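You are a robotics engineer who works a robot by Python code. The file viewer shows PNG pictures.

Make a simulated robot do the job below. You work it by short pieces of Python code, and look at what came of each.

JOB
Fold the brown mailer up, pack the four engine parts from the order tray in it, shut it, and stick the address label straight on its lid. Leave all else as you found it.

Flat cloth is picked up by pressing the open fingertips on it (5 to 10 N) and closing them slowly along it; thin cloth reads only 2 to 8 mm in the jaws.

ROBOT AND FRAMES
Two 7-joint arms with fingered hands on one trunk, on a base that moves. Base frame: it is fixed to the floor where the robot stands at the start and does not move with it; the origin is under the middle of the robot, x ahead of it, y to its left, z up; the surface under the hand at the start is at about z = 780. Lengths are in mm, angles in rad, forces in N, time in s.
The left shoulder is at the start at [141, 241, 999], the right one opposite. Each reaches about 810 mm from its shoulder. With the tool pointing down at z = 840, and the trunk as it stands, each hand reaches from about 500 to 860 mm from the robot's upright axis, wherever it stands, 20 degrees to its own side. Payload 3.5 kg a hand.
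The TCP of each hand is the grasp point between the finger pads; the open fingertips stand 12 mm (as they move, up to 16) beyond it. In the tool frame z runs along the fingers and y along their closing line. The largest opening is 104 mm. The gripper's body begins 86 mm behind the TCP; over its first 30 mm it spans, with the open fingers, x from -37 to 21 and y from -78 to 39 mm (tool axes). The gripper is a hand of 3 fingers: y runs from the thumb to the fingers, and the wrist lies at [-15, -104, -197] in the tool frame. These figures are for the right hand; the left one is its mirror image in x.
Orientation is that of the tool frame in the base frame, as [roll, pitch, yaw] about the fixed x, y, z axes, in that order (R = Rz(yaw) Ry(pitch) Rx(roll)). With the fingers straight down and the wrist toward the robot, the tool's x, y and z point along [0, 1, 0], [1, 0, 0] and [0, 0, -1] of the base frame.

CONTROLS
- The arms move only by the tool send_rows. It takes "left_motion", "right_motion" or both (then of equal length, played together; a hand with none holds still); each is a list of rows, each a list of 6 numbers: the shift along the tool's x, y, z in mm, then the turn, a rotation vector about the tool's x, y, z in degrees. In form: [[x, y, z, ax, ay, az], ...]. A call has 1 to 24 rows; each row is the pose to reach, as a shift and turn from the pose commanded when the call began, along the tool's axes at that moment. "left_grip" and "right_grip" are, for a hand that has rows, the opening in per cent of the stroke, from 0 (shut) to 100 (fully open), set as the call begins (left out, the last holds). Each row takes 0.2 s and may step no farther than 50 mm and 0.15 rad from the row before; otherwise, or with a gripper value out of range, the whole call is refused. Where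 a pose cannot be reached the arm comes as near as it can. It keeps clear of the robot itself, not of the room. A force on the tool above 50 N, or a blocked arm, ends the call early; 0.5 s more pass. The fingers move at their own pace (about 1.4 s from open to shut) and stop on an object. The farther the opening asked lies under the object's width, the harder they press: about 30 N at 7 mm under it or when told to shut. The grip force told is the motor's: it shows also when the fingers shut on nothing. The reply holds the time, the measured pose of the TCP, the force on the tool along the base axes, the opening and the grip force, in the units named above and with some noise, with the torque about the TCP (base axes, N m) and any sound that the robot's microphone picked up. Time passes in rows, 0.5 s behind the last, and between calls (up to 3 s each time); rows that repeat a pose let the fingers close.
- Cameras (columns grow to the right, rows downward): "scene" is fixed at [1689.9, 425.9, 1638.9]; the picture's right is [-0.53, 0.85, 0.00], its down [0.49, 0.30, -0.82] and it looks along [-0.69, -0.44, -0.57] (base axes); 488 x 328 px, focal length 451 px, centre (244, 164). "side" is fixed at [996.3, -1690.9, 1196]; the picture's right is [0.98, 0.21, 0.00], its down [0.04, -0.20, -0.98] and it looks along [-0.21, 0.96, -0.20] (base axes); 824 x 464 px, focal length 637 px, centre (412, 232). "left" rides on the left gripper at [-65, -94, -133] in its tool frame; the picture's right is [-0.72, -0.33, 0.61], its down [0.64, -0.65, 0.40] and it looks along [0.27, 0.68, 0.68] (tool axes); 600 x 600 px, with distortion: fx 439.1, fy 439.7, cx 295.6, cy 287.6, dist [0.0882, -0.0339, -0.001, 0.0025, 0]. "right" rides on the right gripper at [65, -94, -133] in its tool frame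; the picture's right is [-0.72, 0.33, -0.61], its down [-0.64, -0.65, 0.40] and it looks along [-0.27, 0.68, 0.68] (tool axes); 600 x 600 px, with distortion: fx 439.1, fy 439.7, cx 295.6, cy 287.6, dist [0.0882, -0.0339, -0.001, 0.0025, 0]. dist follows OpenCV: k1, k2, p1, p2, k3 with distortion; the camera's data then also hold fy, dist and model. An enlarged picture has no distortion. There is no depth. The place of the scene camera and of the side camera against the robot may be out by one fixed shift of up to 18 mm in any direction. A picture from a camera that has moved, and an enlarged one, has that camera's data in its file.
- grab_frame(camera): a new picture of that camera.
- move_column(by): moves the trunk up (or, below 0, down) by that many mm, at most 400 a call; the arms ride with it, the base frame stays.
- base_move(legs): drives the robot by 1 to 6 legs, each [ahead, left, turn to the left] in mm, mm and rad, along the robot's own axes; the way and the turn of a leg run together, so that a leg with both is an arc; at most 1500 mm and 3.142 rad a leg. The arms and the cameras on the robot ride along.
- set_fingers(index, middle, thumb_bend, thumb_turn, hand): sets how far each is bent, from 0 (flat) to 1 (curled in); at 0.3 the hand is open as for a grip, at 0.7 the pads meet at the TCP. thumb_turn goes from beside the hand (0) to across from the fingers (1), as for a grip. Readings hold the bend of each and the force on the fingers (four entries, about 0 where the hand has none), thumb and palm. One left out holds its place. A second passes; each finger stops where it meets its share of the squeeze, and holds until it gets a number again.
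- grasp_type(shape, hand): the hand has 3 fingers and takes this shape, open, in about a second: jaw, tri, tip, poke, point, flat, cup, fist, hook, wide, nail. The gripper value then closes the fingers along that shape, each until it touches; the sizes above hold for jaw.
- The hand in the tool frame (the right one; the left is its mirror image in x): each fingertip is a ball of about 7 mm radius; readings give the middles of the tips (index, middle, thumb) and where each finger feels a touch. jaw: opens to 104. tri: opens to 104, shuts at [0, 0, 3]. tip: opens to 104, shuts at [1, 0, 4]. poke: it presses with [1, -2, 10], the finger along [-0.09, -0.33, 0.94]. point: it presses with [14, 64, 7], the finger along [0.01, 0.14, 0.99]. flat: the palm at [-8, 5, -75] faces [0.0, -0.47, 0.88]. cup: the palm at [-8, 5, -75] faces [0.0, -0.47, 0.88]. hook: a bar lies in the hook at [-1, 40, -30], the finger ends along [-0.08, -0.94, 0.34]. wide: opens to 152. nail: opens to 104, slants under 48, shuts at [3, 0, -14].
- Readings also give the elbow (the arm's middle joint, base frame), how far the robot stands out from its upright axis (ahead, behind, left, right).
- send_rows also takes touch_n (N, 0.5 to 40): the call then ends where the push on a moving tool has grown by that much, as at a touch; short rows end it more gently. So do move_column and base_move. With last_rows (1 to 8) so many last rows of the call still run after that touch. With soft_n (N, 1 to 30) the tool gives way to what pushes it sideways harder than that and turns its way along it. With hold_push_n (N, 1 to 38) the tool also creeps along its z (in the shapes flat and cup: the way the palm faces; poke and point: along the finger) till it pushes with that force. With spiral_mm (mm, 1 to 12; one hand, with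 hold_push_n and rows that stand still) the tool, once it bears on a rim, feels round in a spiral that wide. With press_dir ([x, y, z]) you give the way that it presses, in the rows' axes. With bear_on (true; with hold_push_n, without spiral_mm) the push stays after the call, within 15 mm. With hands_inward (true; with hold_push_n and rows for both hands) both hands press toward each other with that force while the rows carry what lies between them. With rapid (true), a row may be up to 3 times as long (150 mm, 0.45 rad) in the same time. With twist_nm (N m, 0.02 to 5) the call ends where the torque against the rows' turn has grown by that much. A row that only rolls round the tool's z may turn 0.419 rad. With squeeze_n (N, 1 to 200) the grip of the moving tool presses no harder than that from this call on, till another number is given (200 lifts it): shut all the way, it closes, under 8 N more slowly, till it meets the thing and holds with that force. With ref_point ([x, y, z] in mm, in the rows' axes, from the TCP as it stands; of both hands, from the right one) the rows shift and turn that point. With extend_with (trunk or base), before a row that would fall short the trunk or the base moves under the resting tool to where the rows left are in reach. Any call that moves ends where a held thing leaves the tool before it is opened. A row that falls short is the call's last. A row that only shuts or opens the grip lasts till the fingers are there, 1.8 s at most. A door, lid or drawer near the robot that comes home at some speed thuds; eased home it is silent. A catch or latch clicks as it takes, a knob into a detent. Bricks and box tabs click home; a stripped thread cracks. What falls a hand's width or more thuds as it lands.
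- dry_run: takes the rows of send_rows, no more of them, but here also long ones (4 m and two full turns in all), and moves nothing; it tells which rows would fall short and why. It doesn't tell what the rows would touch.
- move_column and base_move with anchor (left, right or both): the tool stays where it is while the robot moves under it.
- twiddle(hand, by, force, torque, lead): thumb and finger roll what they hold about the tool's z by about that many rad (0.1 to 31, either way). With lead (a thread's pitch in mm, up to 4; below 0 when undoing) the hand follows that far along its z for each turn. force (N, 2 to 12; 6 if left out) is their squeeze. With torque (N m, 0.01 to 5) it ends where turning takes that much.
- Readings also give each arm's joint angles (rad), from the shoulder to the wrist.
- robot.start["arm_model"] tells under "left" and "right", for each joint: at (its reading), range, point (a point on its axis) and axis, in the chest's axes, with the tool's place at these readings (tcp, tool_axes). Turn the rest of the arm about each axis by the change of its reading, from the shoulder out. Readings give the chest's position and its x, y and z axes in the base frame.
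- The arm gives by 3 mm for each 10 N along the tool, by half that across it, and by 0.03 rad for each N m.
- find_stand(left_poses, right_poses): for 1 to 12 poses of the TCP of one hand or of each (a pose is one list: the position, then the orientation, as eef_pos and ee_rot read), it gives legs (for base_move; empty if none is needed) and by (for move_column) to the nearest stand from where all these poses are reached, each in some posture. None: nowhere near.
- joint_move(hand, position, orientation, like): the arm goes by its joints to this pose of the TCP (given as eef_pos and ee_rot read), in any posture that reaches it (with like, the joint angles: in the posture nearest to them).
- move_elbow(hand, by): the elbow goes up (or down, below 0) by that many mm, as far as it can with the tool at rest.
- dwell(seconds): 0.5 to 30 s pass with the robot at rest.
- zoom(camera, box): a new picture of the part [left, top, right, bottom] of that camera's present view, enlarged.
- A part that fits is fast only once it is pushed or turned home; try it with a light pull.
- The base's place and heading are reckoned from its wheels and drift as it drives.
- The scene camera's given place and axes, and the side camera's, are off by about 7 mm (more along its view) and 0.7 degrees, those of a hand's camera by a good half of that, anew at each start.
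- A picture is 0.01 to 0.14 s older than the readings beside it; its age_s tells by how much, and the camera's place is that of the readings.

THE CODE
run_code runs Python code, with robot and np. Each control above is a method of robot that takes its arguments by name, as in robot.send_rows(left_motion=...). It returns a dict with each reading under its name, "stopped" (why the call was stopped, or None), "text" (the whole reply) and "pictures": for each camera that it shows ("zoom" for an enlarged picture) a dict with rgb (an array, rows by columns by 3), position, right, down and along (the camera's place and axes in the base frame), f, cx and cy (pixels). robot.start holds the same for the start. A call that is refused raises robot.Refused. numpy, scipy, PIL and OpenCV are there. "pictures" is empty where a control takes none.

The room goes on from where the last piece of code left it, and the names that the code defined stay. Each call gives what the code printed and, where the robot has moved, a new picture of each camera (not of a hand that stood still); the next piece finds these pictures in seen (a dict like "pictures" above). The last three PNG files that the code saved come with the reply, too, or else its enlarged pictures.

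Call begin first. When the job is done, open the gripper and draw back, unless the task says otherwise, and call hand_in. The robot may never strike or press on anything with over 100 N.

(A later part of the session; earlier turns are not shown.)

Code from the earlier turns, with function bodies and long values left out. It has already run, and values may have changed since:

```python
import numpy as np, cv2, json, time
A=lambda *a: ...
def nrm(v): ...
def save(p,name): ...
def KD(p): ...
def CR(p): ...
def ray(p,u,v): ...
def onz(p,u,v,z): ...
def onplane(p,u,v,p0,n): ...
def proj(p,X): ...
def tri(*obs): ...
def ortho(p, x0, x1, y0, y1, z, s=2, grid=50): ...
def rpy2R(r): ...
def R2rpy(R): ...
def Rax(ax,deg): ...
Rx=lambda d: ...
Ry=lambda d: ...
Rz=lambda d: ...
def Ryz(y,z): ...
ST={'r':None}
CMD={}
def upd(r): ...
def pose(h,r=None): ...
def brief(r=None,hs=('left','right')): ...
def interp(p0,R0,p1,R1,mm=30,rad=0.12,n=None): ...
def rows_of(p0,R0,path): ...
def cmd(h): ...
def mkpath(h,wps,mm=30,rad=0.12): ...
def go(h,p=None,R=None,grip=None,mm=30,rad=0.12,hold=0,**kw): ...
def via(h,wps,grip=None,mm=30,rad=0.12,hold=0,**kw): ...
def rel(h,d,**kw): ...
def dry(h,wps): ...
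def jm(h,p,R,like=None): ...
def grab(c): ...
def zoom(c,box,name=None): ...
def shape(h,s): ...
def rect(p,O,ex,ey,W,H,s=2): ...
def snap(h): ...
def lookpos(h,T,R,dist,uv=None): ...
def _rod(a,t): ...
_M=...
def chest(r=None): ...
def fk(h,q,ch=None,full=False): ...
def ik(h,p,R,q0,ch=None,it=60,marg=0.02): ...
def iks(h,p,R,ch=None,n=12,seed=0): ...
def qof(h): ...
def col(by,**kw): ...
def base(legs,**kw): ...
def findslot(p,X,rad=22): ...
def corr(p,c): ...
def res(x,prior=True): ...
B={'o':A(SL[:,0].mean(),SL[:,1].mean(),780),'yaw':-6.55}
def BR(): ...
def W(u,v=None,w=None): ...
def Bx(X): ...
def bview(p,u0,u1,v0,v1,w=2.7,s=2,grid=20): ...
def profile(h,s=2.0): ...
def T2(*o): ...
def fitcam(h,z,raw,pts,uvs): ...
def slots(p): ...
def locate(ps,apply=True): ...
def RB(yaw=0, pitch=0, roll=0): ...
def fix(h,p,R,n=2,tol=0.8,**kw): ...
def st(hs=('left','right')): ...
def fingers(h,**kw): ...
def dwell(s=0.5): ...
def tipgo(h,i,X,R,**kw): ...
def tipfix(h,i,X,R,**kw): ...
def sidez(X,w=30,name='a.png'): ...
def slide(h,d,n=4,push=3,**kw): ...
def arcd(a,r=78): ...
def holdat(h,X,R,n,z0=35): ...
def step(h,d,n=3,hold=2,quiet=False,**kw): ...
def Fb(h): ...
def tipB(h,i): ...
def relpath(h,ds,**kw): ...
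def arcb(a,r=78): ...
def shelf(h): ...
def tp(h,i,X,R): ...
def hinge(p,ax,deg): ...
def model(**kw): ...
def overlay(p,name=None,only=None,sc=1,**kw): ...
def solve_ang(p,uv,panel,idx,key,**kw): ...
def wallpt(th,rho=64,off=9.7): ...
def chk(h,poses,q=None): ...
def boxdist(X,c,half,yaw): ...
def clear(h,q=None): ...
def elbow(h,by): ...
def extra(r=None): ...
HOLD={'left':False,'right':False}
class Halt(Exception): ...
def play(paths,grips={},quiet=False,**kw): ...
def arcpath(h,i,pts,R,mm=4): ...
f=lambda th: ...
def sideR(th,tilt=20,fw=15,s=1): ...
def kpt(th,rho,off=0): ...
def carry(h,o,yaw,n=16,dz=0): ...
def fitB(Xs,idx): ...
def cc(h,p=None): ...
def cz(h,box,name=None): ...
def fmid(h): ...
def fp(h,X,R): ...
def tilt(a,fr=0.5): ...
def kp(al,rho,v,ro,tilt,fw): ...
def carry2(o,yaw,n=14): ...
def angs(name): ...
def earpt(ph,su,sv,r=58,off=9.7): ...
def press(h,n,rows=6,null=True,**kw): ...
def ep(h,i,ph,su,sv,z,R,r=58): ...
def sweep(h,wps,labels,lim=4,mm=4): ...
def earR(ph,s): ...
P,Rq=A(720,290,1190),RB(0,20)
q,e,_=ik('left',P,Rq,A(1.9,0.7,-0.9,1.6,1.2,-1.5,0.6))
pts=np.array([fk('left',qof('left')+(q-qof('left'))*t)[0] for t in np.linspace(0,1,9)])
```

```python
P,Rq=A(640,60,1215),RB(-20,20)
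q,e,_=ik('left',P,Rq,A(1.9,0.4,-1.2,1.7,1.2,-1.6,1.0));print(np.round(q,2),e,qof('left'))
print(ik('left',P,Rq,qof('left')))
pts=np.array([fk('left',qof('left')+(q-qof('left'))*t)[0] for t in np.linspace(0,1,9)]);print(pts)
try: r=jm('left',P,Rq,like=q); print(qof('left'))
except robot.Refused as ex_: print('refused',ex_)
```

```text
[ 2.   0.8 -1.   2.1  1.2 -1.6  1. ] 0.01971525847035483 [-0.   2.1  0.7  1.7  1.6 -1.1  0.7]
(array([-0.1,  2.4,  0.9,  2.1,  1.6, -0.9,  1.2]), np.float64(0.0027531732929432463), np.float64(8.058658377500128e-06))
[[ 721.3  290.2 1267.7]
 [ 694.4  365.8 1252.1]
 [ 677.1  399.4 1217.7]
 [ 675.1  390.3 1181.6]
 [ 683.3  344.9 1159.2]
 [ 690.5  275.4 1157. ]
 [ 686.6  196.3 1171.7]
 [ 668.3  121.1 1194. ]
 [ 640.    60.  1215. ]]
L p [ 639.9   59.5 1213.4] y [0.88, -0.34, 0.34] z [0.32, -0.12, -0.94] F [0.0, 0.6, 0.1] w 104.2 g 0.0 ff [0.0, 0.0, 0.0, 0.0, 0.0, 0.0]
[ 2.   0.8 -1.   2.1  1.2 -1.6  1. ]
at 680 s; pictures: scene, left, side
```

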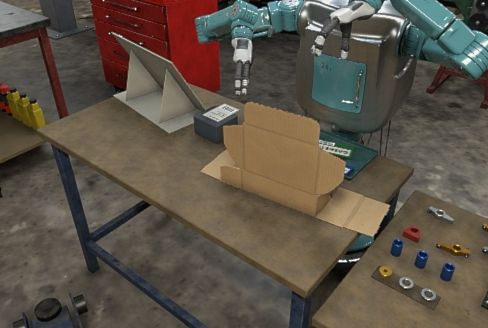

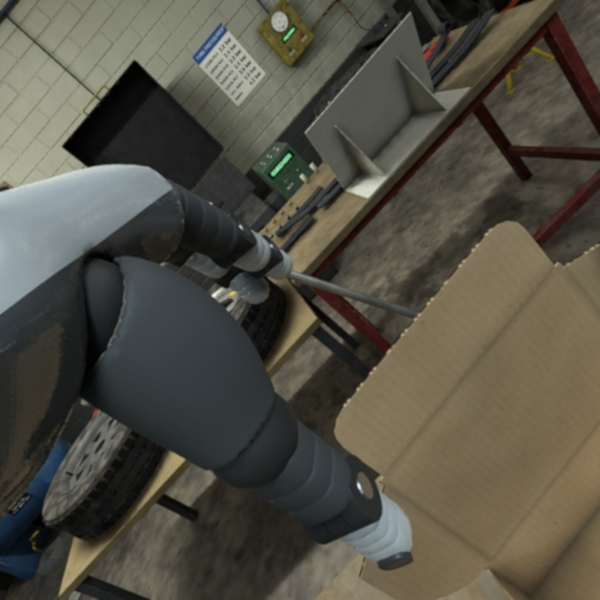

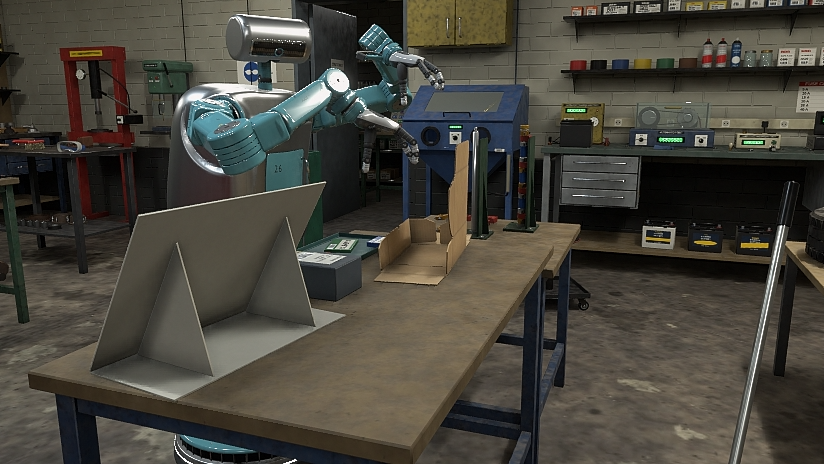

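```python
Rl=RB(0,1)
via('left',[(W(-50,20,300),RB(-5,5)),(W(-10,-10,140),Rl)],quiet=True); fix('left',W(-4,-10,110),Rl)
go('left',W(-2,-10,19),mm=8,touch_n=3,quiet=True); fix('left',W(0,-10,19),Rl,n=1)
go('left',W(4,-10,18),mm=2,touch_n=3,quiet=True)
go('left',W(4,-10,5),mm=3,touch_n=3,quiet=True); press('left',20)
pl=cc('left');pr=cc('right');locate([pl,pr])
Rr=sideR(82,45,0,s=-1)
wps=[(W(0,-260,170),sideR(85,65,10,s=-1)),(W(72,-240,60),Rr),(W(72,-175,36),Rr),(W(0,-100,36),Rr)]
q=qof('right')
for p,R in wps:
    q,e,a=ik('right',p,R,q); print(round(e,1),np.round(q,2).tolist(),clear('right',q))
```

```text
touch at row 4
L tcp [ 1.3 -9.6 11.9] F [-1.4  2.1 19.7] tips [[60.9, -15.7, 10.5], [62.7, 0.7, 10.2], [-57.7, -10.8, 10.3]] ff [0.0, 10.2, 0.0, 0.1, 9.0, 0.0] bend [0.3, 0.29, 0.38, 0.97]
[(2, [46.0, -118.8]), (2, [45.0, -117.9])]
too few
0.0 [1.18, 0.93, -0.93, 1.9, 1.05, -1.06, 0.96] {'table': 226, 'tray': 244, 'disp': 164, 'board': 139}
0.0 [1.07, 0.66, -0.96, 1.25, 1.51, -0.71, 0.48] {'table': 111, 'tray': 201, 'disp': 76, 'board': 83}
0.1 [1.06, 0.55, -1.05, 1.27, 1.33, -0.62, 0.67] {'table': 87, 'tray': 162, 'disp': 52, 'board': 112}
0.1 [0.95, 0.59, -1.11, 1.66, 0.81, -0.67, 1.24] {'table': 87, 'tray': 98, 'disp': 52, 'board': 126}
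at 695 s; pictures: scene, left, side
```

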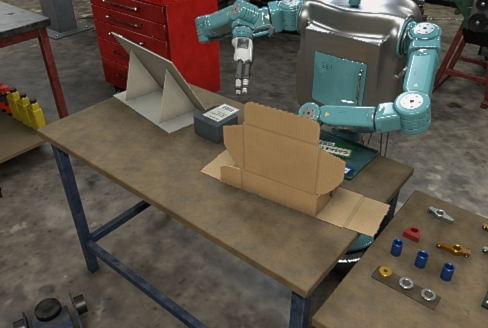

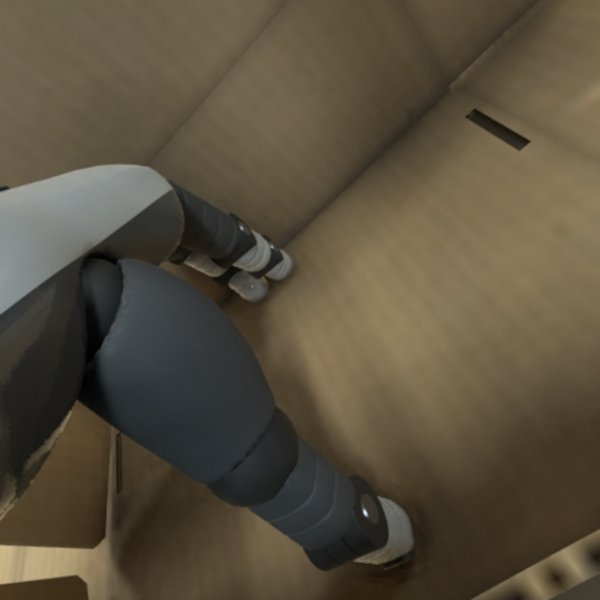

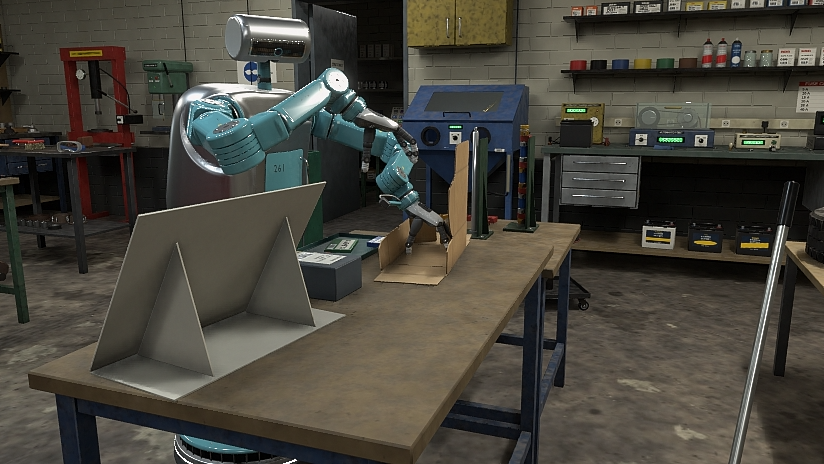

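```python
B['o']=W(2,1.5,0)
Rr=sideR(82,42,0,s=-1)
go('right',W(0,-265,170),sideR(85,65,10,s=-1),grip=40,hold=3,quiet=True)
via('right',[tp('right',0,W(106,-235,70),Rr),tp('right',0,W(104,-183,33),Rr)],mm=10,rad=0.06); tipfix('right',0,W(102,-183,33),Rr)
phs=[0,15,30,45,60,75,90,105,116,127]
ok=sweep('right',[ep('right',0,p,1,-1,33,Rr) for p in phs],phs)
if ok: via('right',[ep('right',0,p,1,-1,33,Rr) for p in(110,90,70)],mm=5)
overlay(cc('left'),'a.png',F=85,K=88,KR=90,only=['KR'])
```

```text
CLEARANCE right {'table': 80, 'tray': 162, 'disp': 44, 'board': 107}
R tcp [  74.1 -187.7   34. ] F [-0.2  0.6 -1. ] tips [[102.1, -182.5, 33.0], [101.5, -193.2, 20.9], [46.4, -183.9, 34.3]] ff [0.0, 0.0, 0.0, 0.1, 0.0, 0.0] bend [0.54, 0.54, 0.53, 1.0]
CLEARANCE right {'table': 80, 'tray': 162, 'disp': 44, 'board': 106}
CLEARANCE right {'table': 78, 'tray': 162, 'disp': 42, 'board': 106}
CLEARANCE right {'table': 79, 'tray': 160, 'disp': 40, 'board': 104}
0 [ 0.5 -0.1 -0.6] [0.0, 0.0, 0.0, 0.1, 0.0, 0.1]
CLEARANCE right {'table': 80, 'tray': 150, 'disp': 39, 'board': 100}
15 [1.2 0.2 0.1] [0.3, 0.3, 0.1, 0.0, 0.0, 0.0]
CLEARANCE right {'table': 79, 'tray': 136, 'disp': 33, 'board': 100}
30 [ 0.  -0.1  0.3] [1.2, 0.0, 0.0, 0.0, 0.1, 0.0]
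CLEARANCE right {'table': 79, 'tray': 123, 'disp': 30, 'board': 103}
45 [ 0.6 -0.4 -0.2] [1.0, 0.0, 0.0, 0.0, 0.1, 0.0]
CLEARANCE right {'table': 79, 'tray': 112, 'disp': 32, 'board': 107}
60 [ 0.  -1.5 -0.2] [1.0, 0.0, 0.1, 0.0, 0.0, 0.0]
CLEARANCE right {'table': 79, 'tray': 102, 'disp': 37, 'board': 111}
75 [ 1.4 -0.7 -0.6] [0.9, 0.0, 0.0, 0.0, 0.0, 0.0]
CLEARANCE right {'table': 79, 'tray': 96, 'disp': 37, 'board': 117}
90 [ 1.  -1.1 -0.3] [1.0, 0.1, 0.0, 0.1, 0.1, 0.1]
CLEARANCE right {'table': 79, 'tray': 93, 'disp': 36, 'board': 122}
105 [-0.4 -1.1  0. ] [0.8, 0.0, 0.1, 0.0, 0.1, 0.0]
CLEARANCE right {'table': 78, 'tray': 93, 'disp': 35, 'board': 124}
116 [ 0.2 -0.2  0.6] [0.7, 0.0, 0.1, 0.0, 0.1, 0.1]
CLEARANCE right {'table': 79, 'tray': 95, 'disp': 35, 'board': 127}
127 [ 0.  -1.  -0.5] [0.8, 0.0, 0.0, 0.1, 0.0, 0.0]
CLEARANCE right {'table': 76, 'tray': 103, 'disp': 33, 'board': 109}
R tcp [   3.9 -158.5   32.6] F [-0.7  0.2  1. ] tips [[33.0, -153.5, 33.5], [31.4, -163.9, 19.6], [-24.6, -154.0, 33.0]] ff [0.1, 0.1, 0.0, 0.1, 0.1, 0.0] bend [0.54, 0.54, 0.53, 1.0]
at 722 s; pictures: scene, right, side, a.png
```

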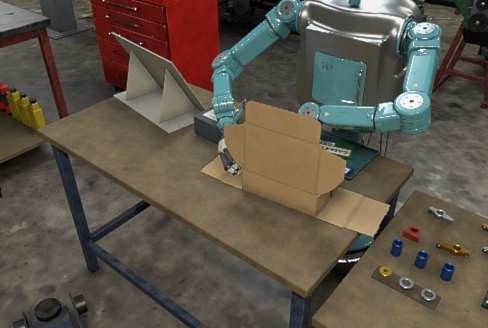

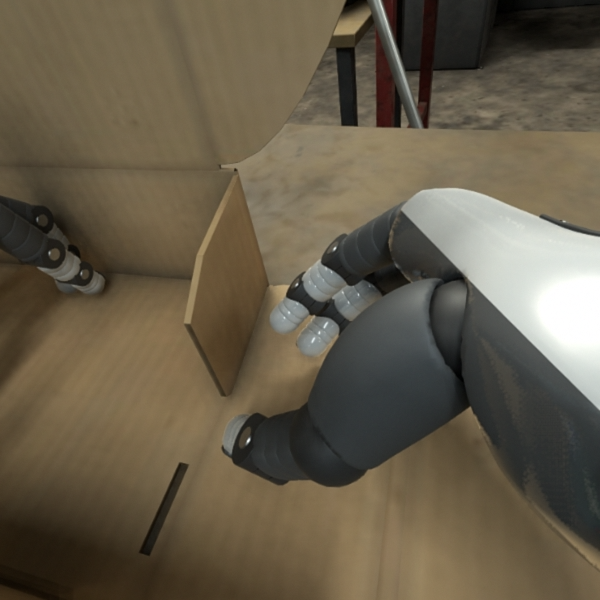

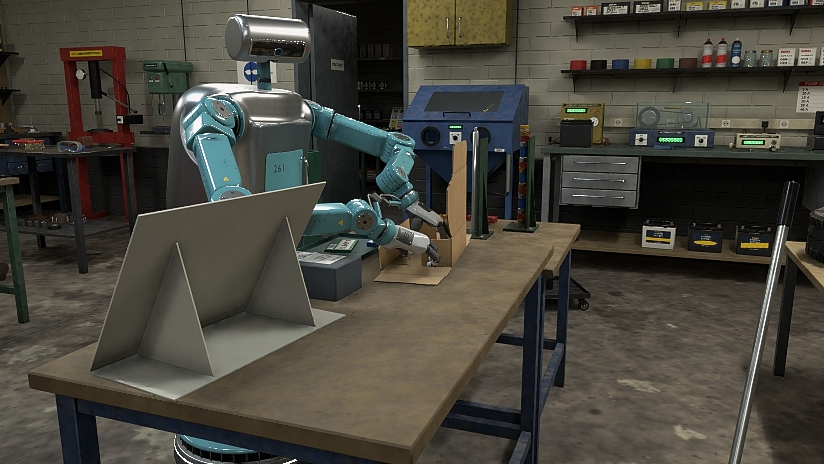

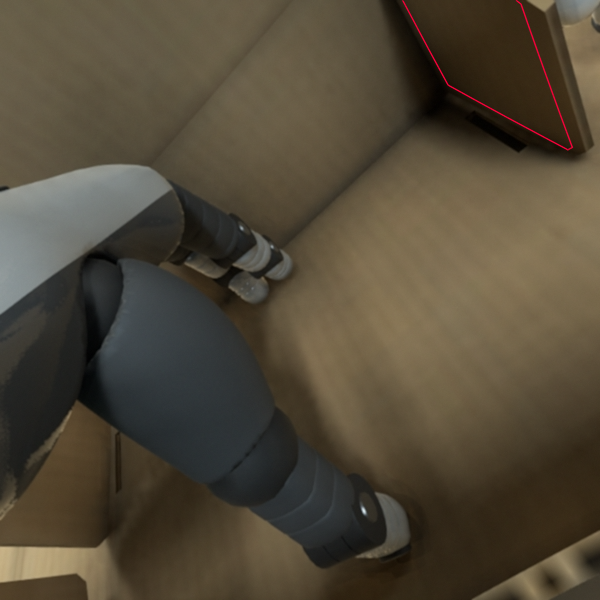

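```python
via('right',[(W(10,-215,75),None),(W(-20,-240,150),RB(40,8))],mm=15,rad=0.1,quiet=True)
shape('right','point'); dwell(1.5); print(ST['r']['right_fingertips'],qof('right'))
def earR(ph,s): return RB(-s*(40+32*ph/125),8)
R=earR(0,-1)
wps=[tp('right',0,W(-106,-190,100),R),tp('right',0,W(-106,-188,35),R)]
def chk(h,poses,q=None):
    q=qof(h) if q is None else q; rg=_M[h][5]
    for p,R in poses:
        q,e,a=ik(h,A(p),R,q); print('  err',round(e,1),'q',np.round(q,2).tolist(),'marg',round(min((q-rg[:,0]).min(),(rg[:,1]-q).min()),2),clear(h,q))
chk('right',wps+[ep('right',0,p,-1,-1,19,earR(p,-1)) for p in(0,45,90,126)])
```

```text
[[13.6, 63.4, -0.4], [-10.2, -7.3, -57.9], [18.5, 31.2, -26.8]] [ 1.2  0.9 -1.   1.9  1.3 -1.   0.1]
  err 0.0 q [0.94, 1.19, -1.05, 2.33, 0.96, -0.83, 0.35] marg 0.19 {'table': 168, 'tray': 152, 'disp': 92, 'board': 176}
  err 0.1 q [0.82, 1.13, -1.12, 2.22, 0.79, -0.7, 0.35] marg 0.29 {'table': 103, 'tray': 94, 'disp': 29, 'board': 152}
  err 0.0 q [0.82, 1.07, -1.14, 2.14, 0.78, -0.69, 0.32] marg 0.37 {'table': 87, 'tray': 76, 'disp': 17, 'board': 141}
  err 0.0 q [1.06, 0.95, -1.28, 1.84, 1.28, -0.64, -0.22] marg 0.67 {'table': 87, 'tray': 87, 'disp': 19, 'board': 109}
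  err 0.3 q [1.17, 0.77, -1.32, 1.6, 1.58, -0.73, -0.62] marg 0.92 {'table': 87, 'tray': 100, 'disp': 41, 'board': 106}
  err 0.0 q [1.19, 0.64, -1.31, 1.48, 1.68, -0.82, -0.81] marg 1.03 {'table': 87, 'tray': 104, 'disp': 65, 'board': 115}
at 731 s; pictures: scene, right, side
```

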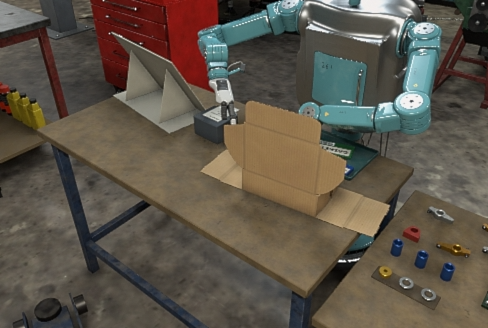

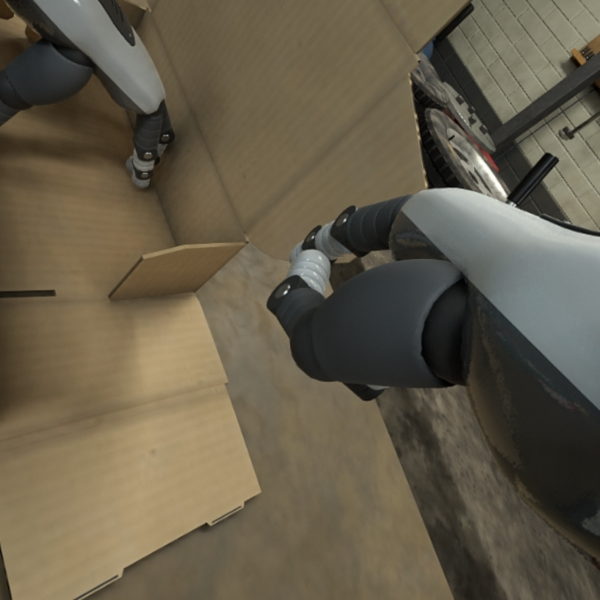

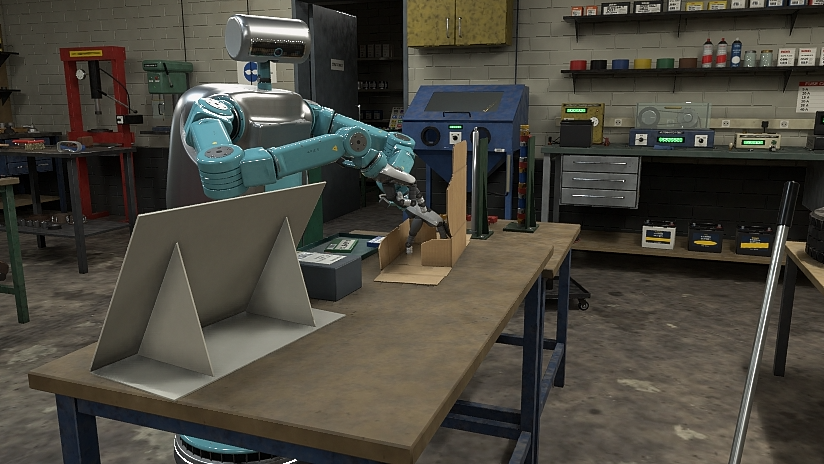

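```python
def earR(ph,s): return RB(-s*(35+38*ph/125),2)
R=earR(0,-1)
via('right',[tp('right',0,W(-106,-190,110),R),tp('right',0,W(-106,-188,38),R)],mm=12,rad=0.08,quiet=True); tipfix('right',0,W(-104,-186,23),R); st(('right',))
phs=[0,15,30,45,60,75,90,105,116,126]
ok=sweep('right',[ep('right',0,p,-1,-1,22,earR(p,-1)) for p in phs],phs)
if ok: via('right',[ep('right',0,p,-1,-1,22,earR(p,-1)) for p in(110,90,70)],mm=5)
go('right',W(-40,-250,150),RB(45,8),quiet=True)
overlay(cc('right'),'a.png',F=86,K=88,KR=87,FR=90,only=['KR','FR','F'])
```

```text
CLEARANCE right {'table': 106, 'tray': 87, 'disp': 40, 'board': 157}
CLEARANCE right {'table': 103, 'tray': 85, 'disp': 36, 'board': 156}
R tcp [-147.1 -235.4   18.5] F [0.6 0.6 0.9] tips [[-103.2, -187.8, 20.9], [-148.8, -248.9, 76.2], [-133.1, -202.8, 46.3]] ff [0.0, 0.0, 0.1, 0.0, 0.0, 0.0] bend [0.29, 1.0, 1.0, 0.87]
CLEARANCE right {'table': 102, 'tray': 82, 'disp': 39, 'board': 151}
0 [-0.5 -0.3  0.2] [0.5, 0.0, 0.0, 0.0, 0.0, 0.0]
CLEARANCE right {'table': 101, 'tray': 83, 'disp': 36, 'board': 139}
15 [-1.  -0.1 -0.8] [0.9, 0.0, 0.0, 0.1, 0.0, 0.0]
CLEARANCE right {'table': 101, 'tray': 87, 'disp': 36, 'board': 127}
30 [-0.7 -1.  -0.5] [1.0, 0.0, 0.1, 0.0, 0.1, 0.0]
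CLEARANCE right {'table': 104, 'tray': 95, 'disp': 40, 'board': 120}
45 [-0.5 -1.1 -0.3] [1.0, 0.1, 0.0, 0.0, 0.0, 0.1]
60 [-0.8 -0.6 -0.5] [1.0, 0.0, 0.0, 0.0, 0.0, 0.1]
75 [-0.5 -0.6  0.6] [0.9, 0.0, 0.1, 0.0, 0.0, 0.0]
90 [ 0.9 -0.7  0.1] [0.7, 0.0, 0.0, 0.0, 0.0, 0.0]
105 [ 0.1 -0.3 -0.4] [0.5, 0.0, 0.0, 0.0, 0.1, 0.1]
116 [-0.2 -1.  -0.6] [0.7, 0.0, 0.0, 0.2, 0.0, 0.1]
126 [ 0.  -1.5 -0.3] [0.7, 0.0, 0.0, 0.0, 0.0, 0.0]
R tcp [ -55.1 -215.9   19.5] F [-0.3  0.1 -0.7] tips [[-32.4, -156.4, 22.1], [-51.9, -229.4, 77.1], [-53.9, -180.5, 47.4]] ff [0.0, 0.1, 0.0, 0.0, 0.0, 0.0] bend [0.29, 1.0, 1.0, 0.87]
at 758 s; pictures: scene, right, side, a.png
```

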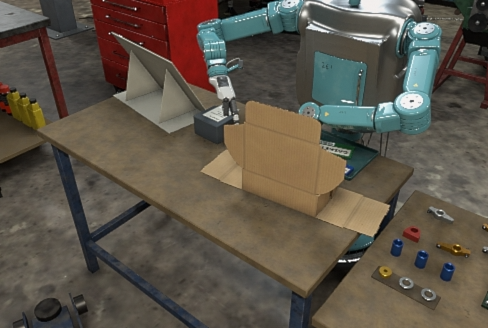

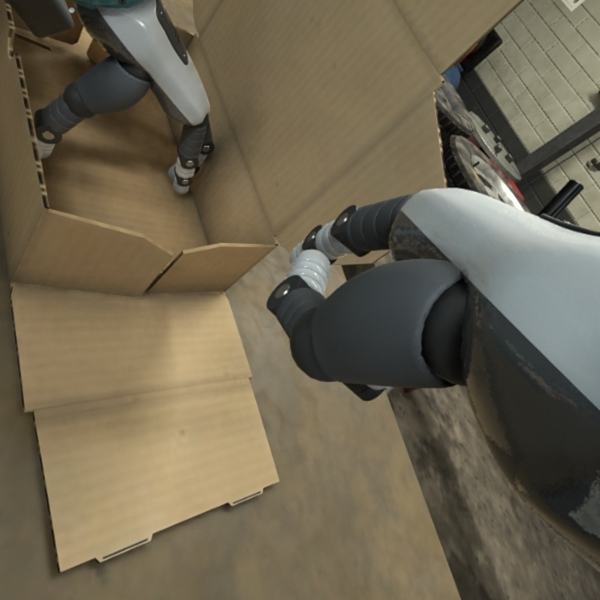

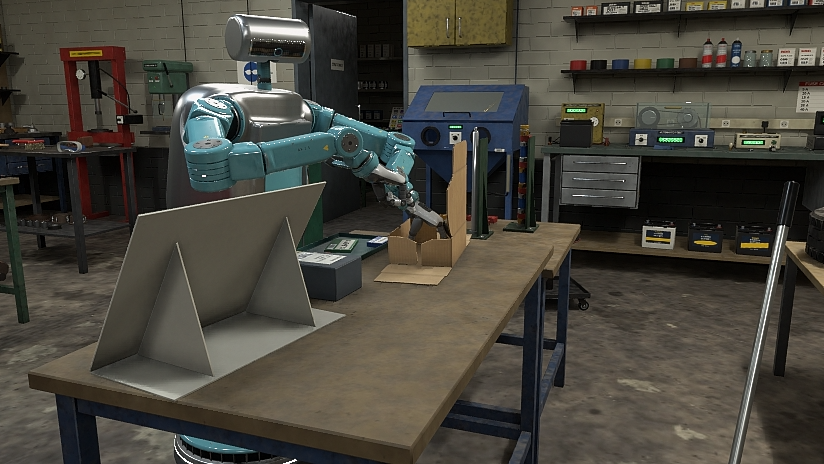

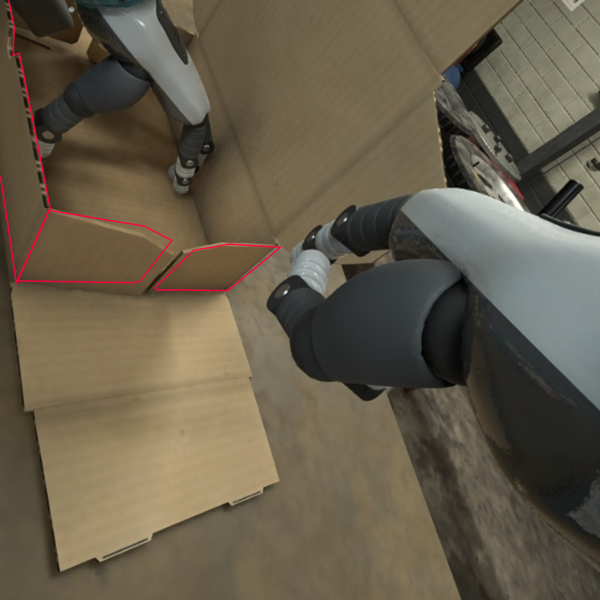

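```python
z=cz('side',[340,120,540,295]); overlay(z,'a.png',F=86,K=89,KR=87,FR=86,KL=87,FL=90,only=['K','LID','DR','DL','TK','F'])
go('right',W(-90,-255,130),RB(10,15),quiet=True); shelf('right')
step('left',[-12,0,4],n=2,quiet=True); step('left',[0,0,110],n=6,quiet=True)
# push the lid back with the finger backs
Rl=RB(0,15)
go('left',*fp('left',W(55,-5,200),Rl),quiet=True)
go('left',*fp('left',W(104,-5,196),Rl),mm=5,hold=1); go('left',*fp('left',W(40,-5,190),Rl),mm=5,quiet=True)
z=cz('side',[340,120,540,295]); overlay(z,'b.png',F=86,K=89,KR=87,FR=86,KL=87,FL=90,only=['K','LID','DR','DL','TK','F'])
```

```text
right [[13.0, 95.8, -25.0], [-11.0, 105.1, -18.3], [-0.5, -30.9, -14.2]] [0.0, 0.01, 0.39, 1.0]
L tcp [ 46.7  -5.9 185.9] F [-0.6  0.4  0.7] tips [[104.9, -11.6, 198.2], [105.7, 5.1, 197.4], [-11.1, -5.1, 168.9]] ff [0.1, 0.0, 0.0, 0.1, 0.1, 0.1] bend [0.3, 0.3, 0.33, 0.97]
at 781 s; pictures: scene, right, left, side, a.png, b.png
```

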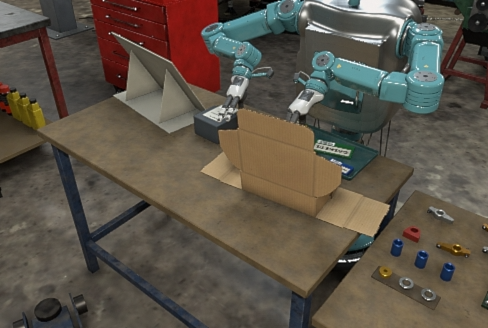

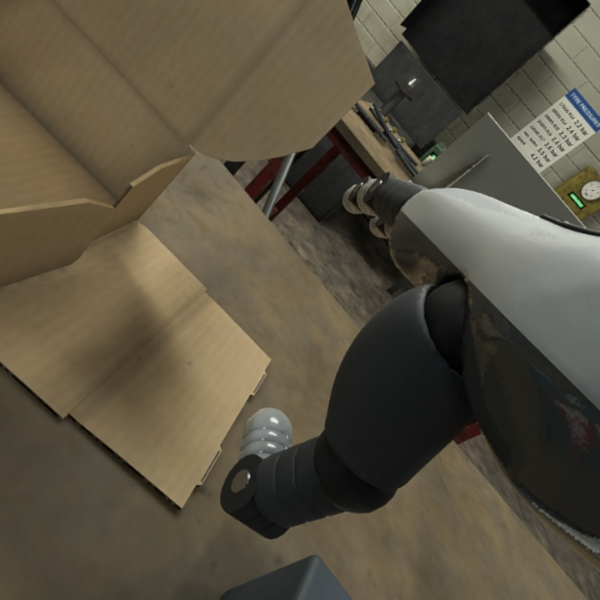

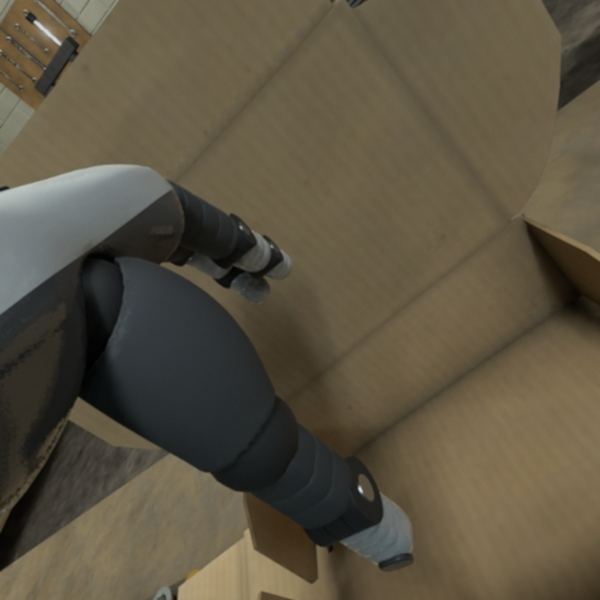

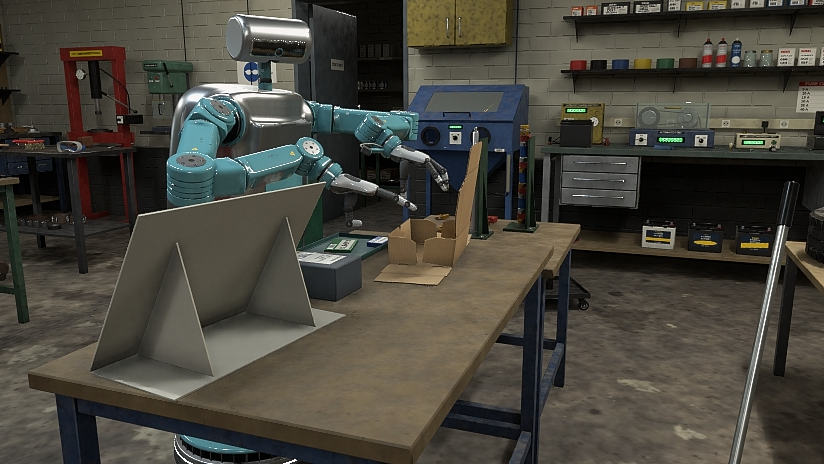

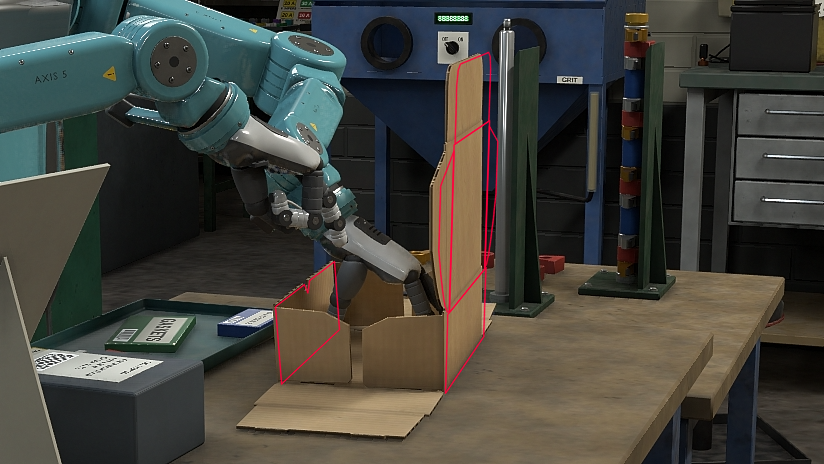

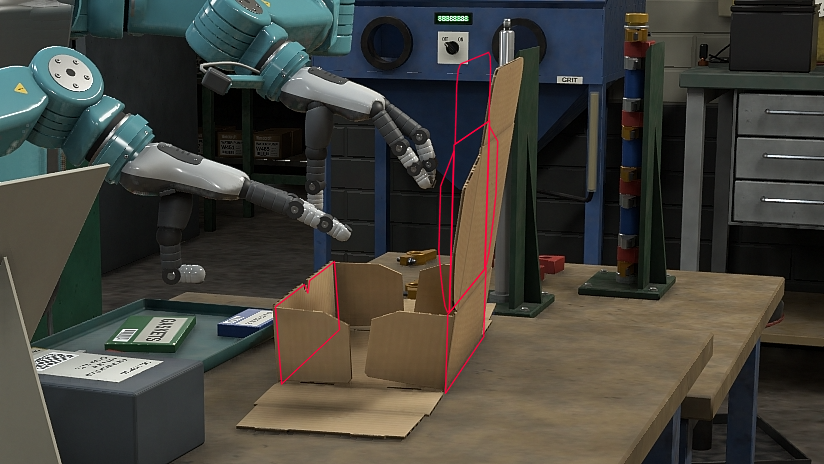

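```python
Rl=RB(-5,8)
go('left',W(-86,-40,135),Rl,grip=40,hold=3,quiet=True); fix('left',W(-86,-40,105),Rl)
go('left',W(-86,-40,56),mm=8,touch_n=3,quiet=True)
go('left',grip=0,hold=8,squeeze_n=12); HOLD['left']=True
Rr=RB(12,17)
tipgo('right',2,W(-102,-268,60),Rr,quiet=True); tipfix('right',2,W(-100,-268,30),Rr); tipgo('right',2,W(-100,-268,14),Rr,mm=4,touch_n=3)
CMD.pop('left',None); pl0,Rl0=pose('left'); piv=W(84,0,0); axv=BR()[:,1]
def tiltL(a,fr=0.6): return (piv+Rax(axv,a)@(pl0-piv),Rax(axv,a*fr)@Rl0)
via('left',[tiltL(a) for a in(3,6,9,12)],mm=5)
z=cz('side',[340,160,540,295],'a.png')
```

```text
L tcp [-88.5 -41.8  55.8] F [ 0.4 -0.1 -0.6] tips [[-85.8, -47.3, 52.6], [-84.9, -31.1, 53.5], [-98.6, -40.1, 50.7]] ff [7.7, 2.6, 0.0, 0.1, 10.1, 0.0] bend [0.71, 0.71, 0.68, 1.0]
CLEARANCE right {'table': 90, 'tray': 75, 'disp': 26, 'board': 143}
CLEARANCE right {'table': 87, 'tray': 73, 'disp': 22, 'board': 143}
CLEARANCE right {'table': 70, 'tray': 61, 'disp': 8, 'board': 138}
R tcp [ -67.1 -262.1    8.4] F [-0.9 -0.1  0. ] tips [[12.9, -232.1, 60.1], [28.9, -253.5, 57.0], [-99.9, -269.6, 13.0]] ff [0.1, 0.1, 0.1, 0.0, 0.0, 0.0] bend [0.0, 0.0, 0.39, 1.0]
L tcp [-72.7 -42.8  91.9] F [ 0.3  0.5 -0.9] tips [[-69.6, -48.1, 88.1], [-68.5, -33.3, 87.8], [-83.5, -41.1, 88.2]] ff [7.5, 2.4, 0.1, 0.1, 9.9, 0.0] bend [0.7, 0.71, 0.68, 1.0]
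at 796 s; pictures: scene, right, left, side, a.png
```

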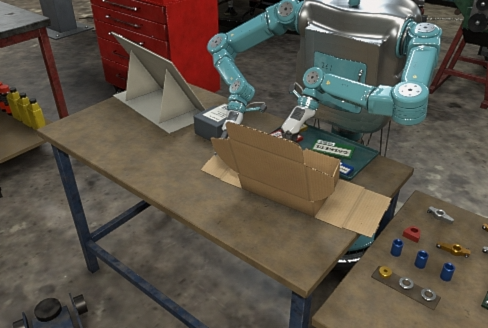

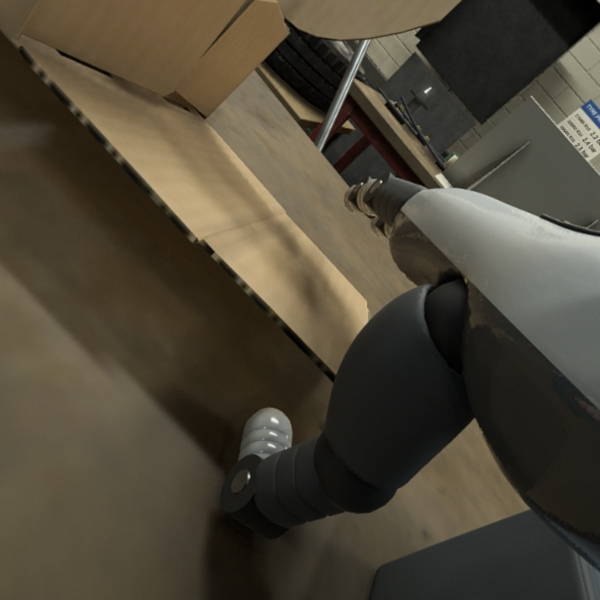

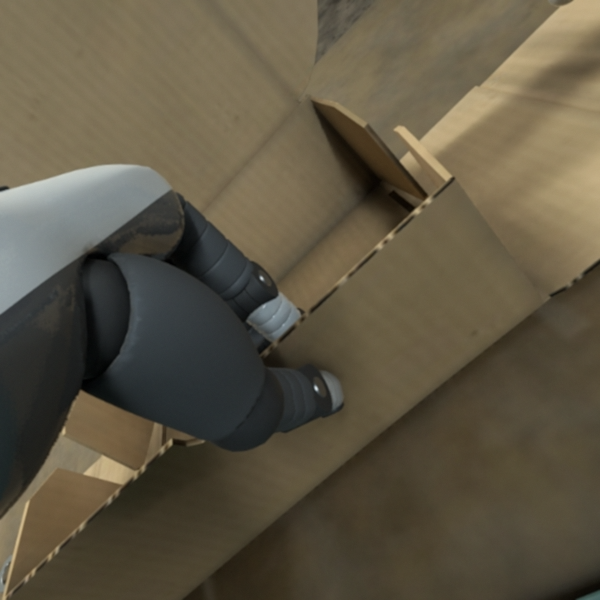

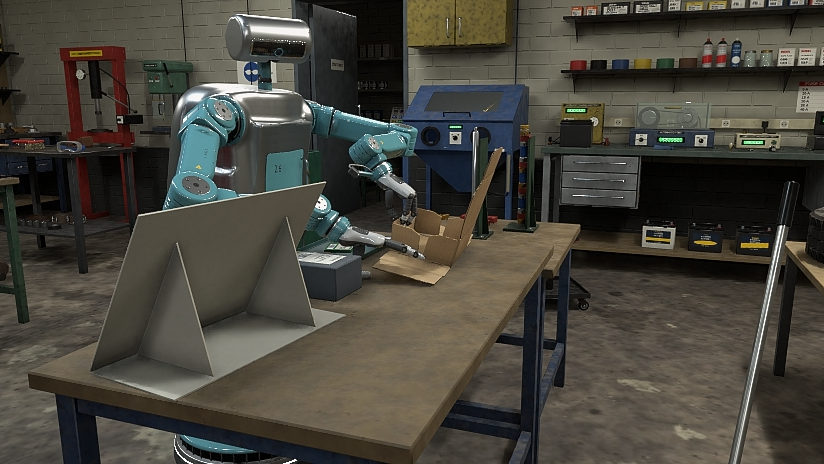

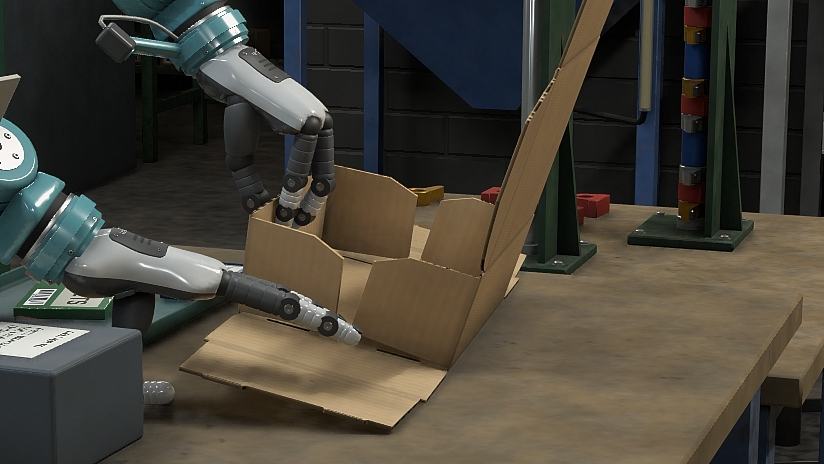

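```python
pr=cc('right'); print(Bx(tri((pr,198,241),(z,203,339))[0]),Bx(tri((pr,198,241),(z,203,339))[0]))
tipgo('right',2,W(-66,-262,14),Rr,mm=4,touch_n=2.5)
tipgo('right',2,W(-66,-260,22),Rr,mm=4,quiet=True)
via('left',[tiltL(a) for a in(9,6,3,1)],mm=5)
go('left',grip=45,hold=6,quiet=True,squeeze_n=200); HOLD['left']=False
step('left',[0,0,70],n=4,quiet=True)
z=cz('side',[340,160,540,295],'a.png')
```

```text
[ -89.  -204.6   37.4] [ -89.  -204.6   37.4]
CLEARANCE right {'table': 69, 'tray': 63, 'disp': 16, 'board': 127}
R tcp [ -36.1 -254.9    7.7] F [-0.   0.6  0. ] tips [[43.9, -225.0, 59.4], [59.9, -246.3, 56.3], [-68.9, -262.4, 12.3]] ff [0.0, 0.0, 0.0, 0.1, 0.4, 0.1] bend [0.0, 0.0, 0.39, 1.0]
CLEARANCE right {'table': 78, 'tray': 69, 'disp': 25, 'board': 128}
L tcp [-85.9 -43.7  60.3] F [0.1 0.4 0.4] tips [[-82.4, -49.0, 56.9], [-82.4, -32.2, 57.8], [-95.3, -43.7, 56.7]] ff [9.0, 1.1, 0.1, 0.0, 10.0, 0.0] bend [0.71, 0.71, 0.68, 1.0]
at 805 s; pictures: scene, right, left, side, a.png
```

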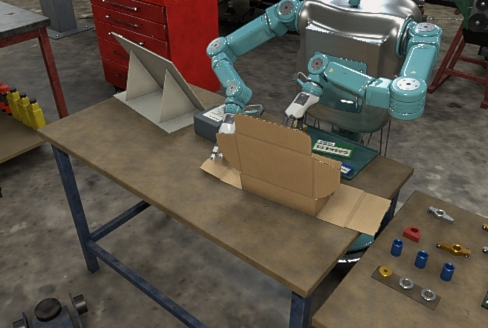

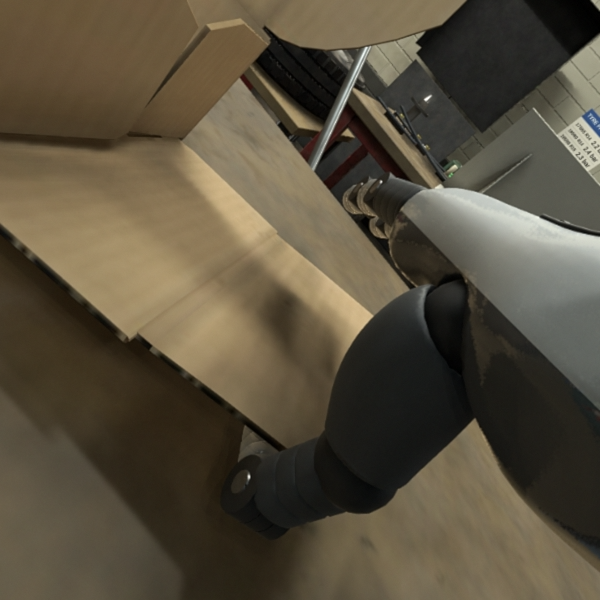

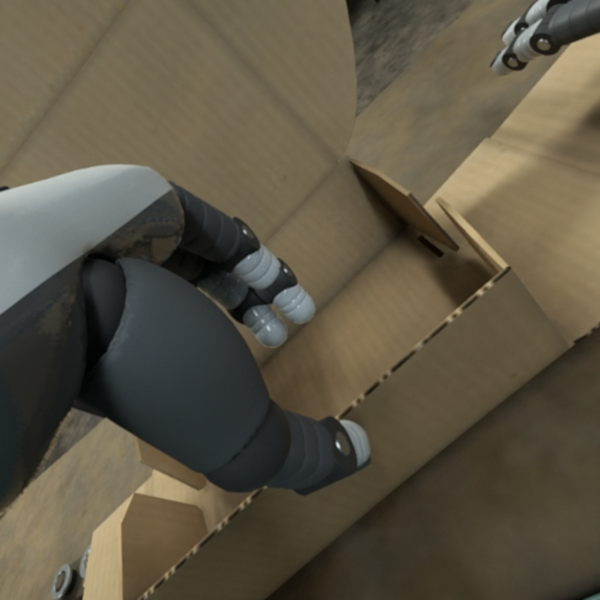

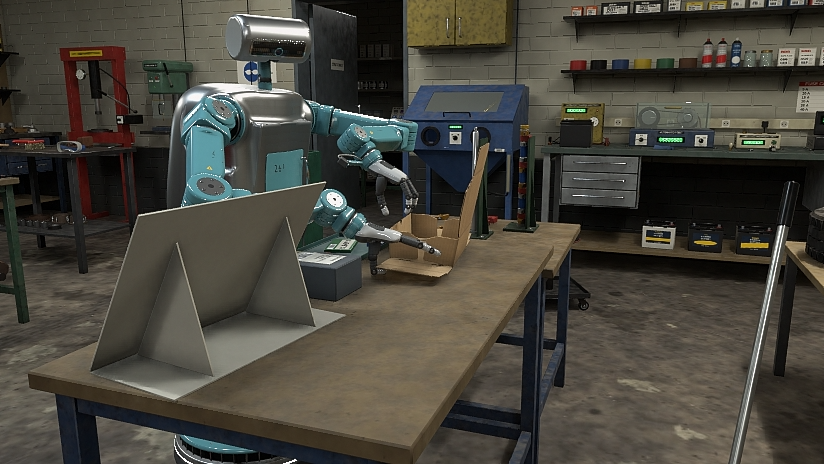

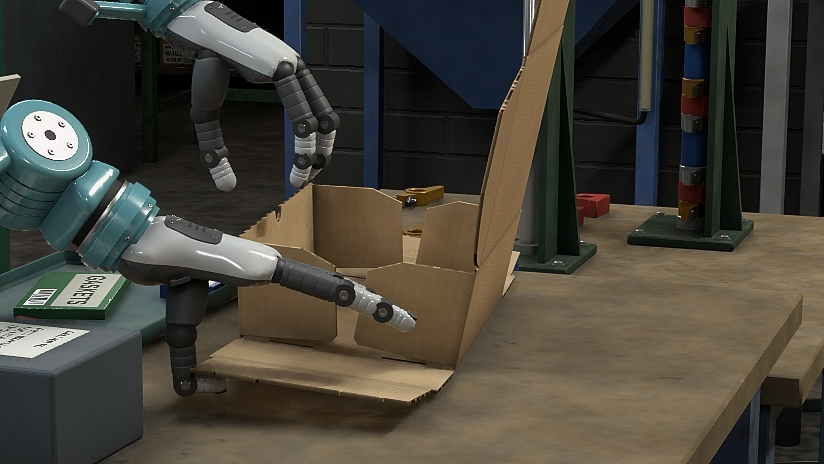

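```python
st()
print(B)
sc_=cc('scene'); uv=proj(sc_,W(0,0,30))[0]; print(uv)
z1=cz('scene',[uv[0]-90,uv[1]-70,uv[0]+90,uv[1]+51],'a.png')
z2=sidez(W(0,-100,50),110,'b.png')
pl=cc('left'); pr=cc('right')
from PIL import Image
im=np.concatenate([pl['rgb'],pr['rgb']],1); Image.fromarray(im).save('c.png')
print(ST['r'].keys())
```

```text
L tcp [-85.8 -44.5 130.1] F [0.6 0.1 0. ] tips [[-56.2, -53.0, 130.3], [-54.9, -35.9, 130.2], [-117.5, -42.0, 123.0]] ff [0.0, 0.0, 0.0, 0.0, 0.1, 0.0] bend [0.52, 0.52, 0.52, 1.0]
R tcp [ -30.9 -251.4   17. ] F [ 1.   0.3 -1. ] tips [[48.5, -220.5, 69.0], [64.7, -241.7, 66.2], [-63.8, -259.1, 21.5]] ff [0.0, 0.0, 0.1, 0.0, 0.4, 0.0] bend [0.0, 0.0, 0.39, 1.0]
{'o': array([683.7,  -6.9, 780. ]), 'yaw': np.float64(-0.9854302894272362)}
[290.1 181.4]
dict_keys(['stopped', 'text', 'time', 'left_eef_pos', 'left_ee_rot', 'left_force', 'left_mean force', 'left_ft_torque', 'left_width', 'left_finger_force', 'left_shape', 'left_bend', 'left_finger forces', 'left_fingertips', 'left_joint angles', 'left_elbow', 'right_eef_pos', 'right_ee_rot', 'right_force', 'right_mean force', 'right_ft_torque', 'right_width', 'right_finger_force', 'right_shape', 'right_bend', 'right_finger forces', 'right_fingertips', 'right_touch', 'right_joint angles', 'right_elbow', "left joints allow a turn about the tool's z of", 'trunk travel left (down, up)', 'robot x, y, heading', 'stands out', 'chest position', 'chest axes', 'pictures'])
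at 805 s; pictures: a.png, b.png, c.png
```

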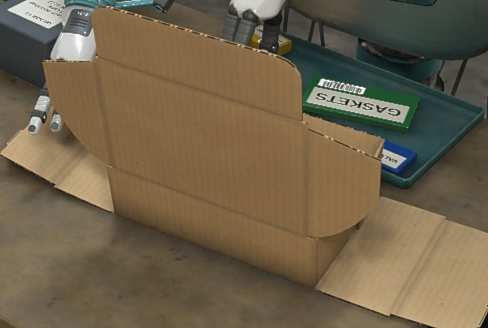

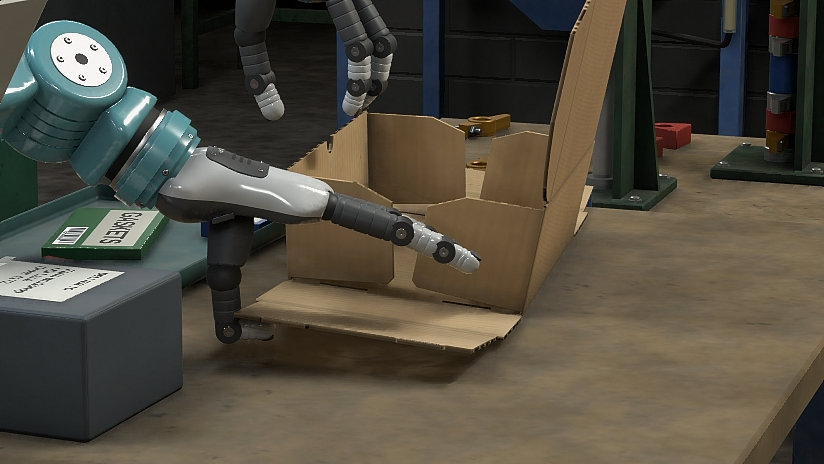

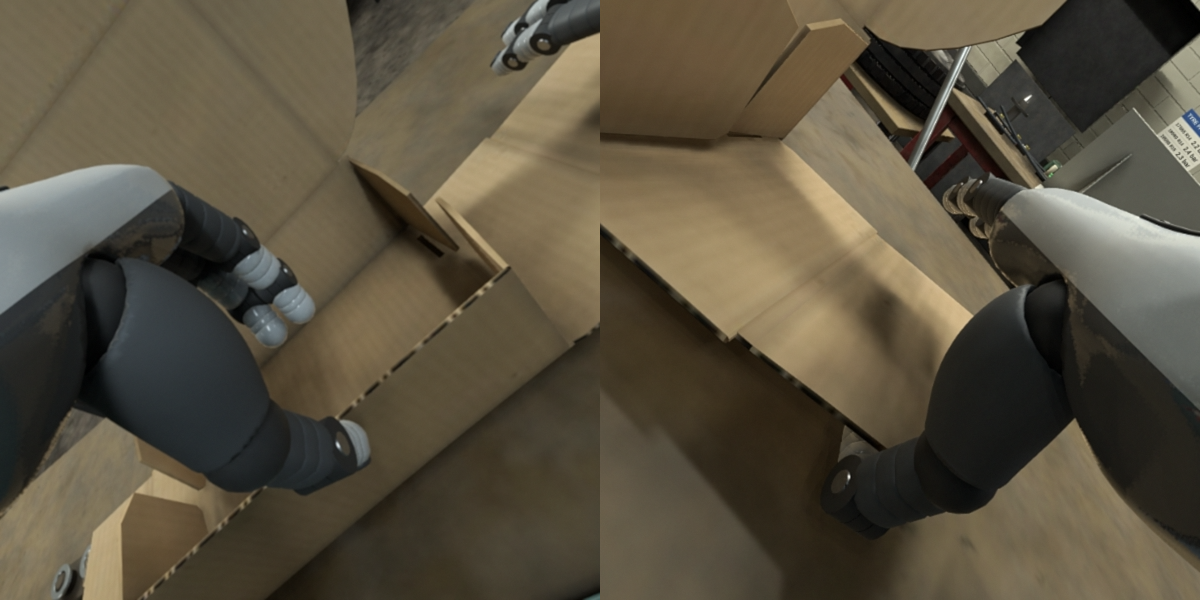

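```python
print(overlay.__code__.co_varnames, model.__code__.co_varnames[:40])
kw=dict(F=85,K=84,FL=88,FR=88,KL=88,KR=88)
try:
    overlay(pl,'a.png',sc=2,**kw)
    overlay(z2,'b.png',**kw)
    overlay(z1,'c.png',sc=2,**kw)
except Exception as e: print(e)
```

```text
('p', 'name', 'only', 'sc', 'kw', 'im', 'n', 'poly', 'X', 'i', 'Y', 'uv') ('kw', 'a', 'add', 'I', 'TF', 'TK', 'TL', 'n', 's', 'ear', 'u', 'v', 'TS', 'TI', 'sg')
at 805 s; pictures: a.png, b.png, c.png
```

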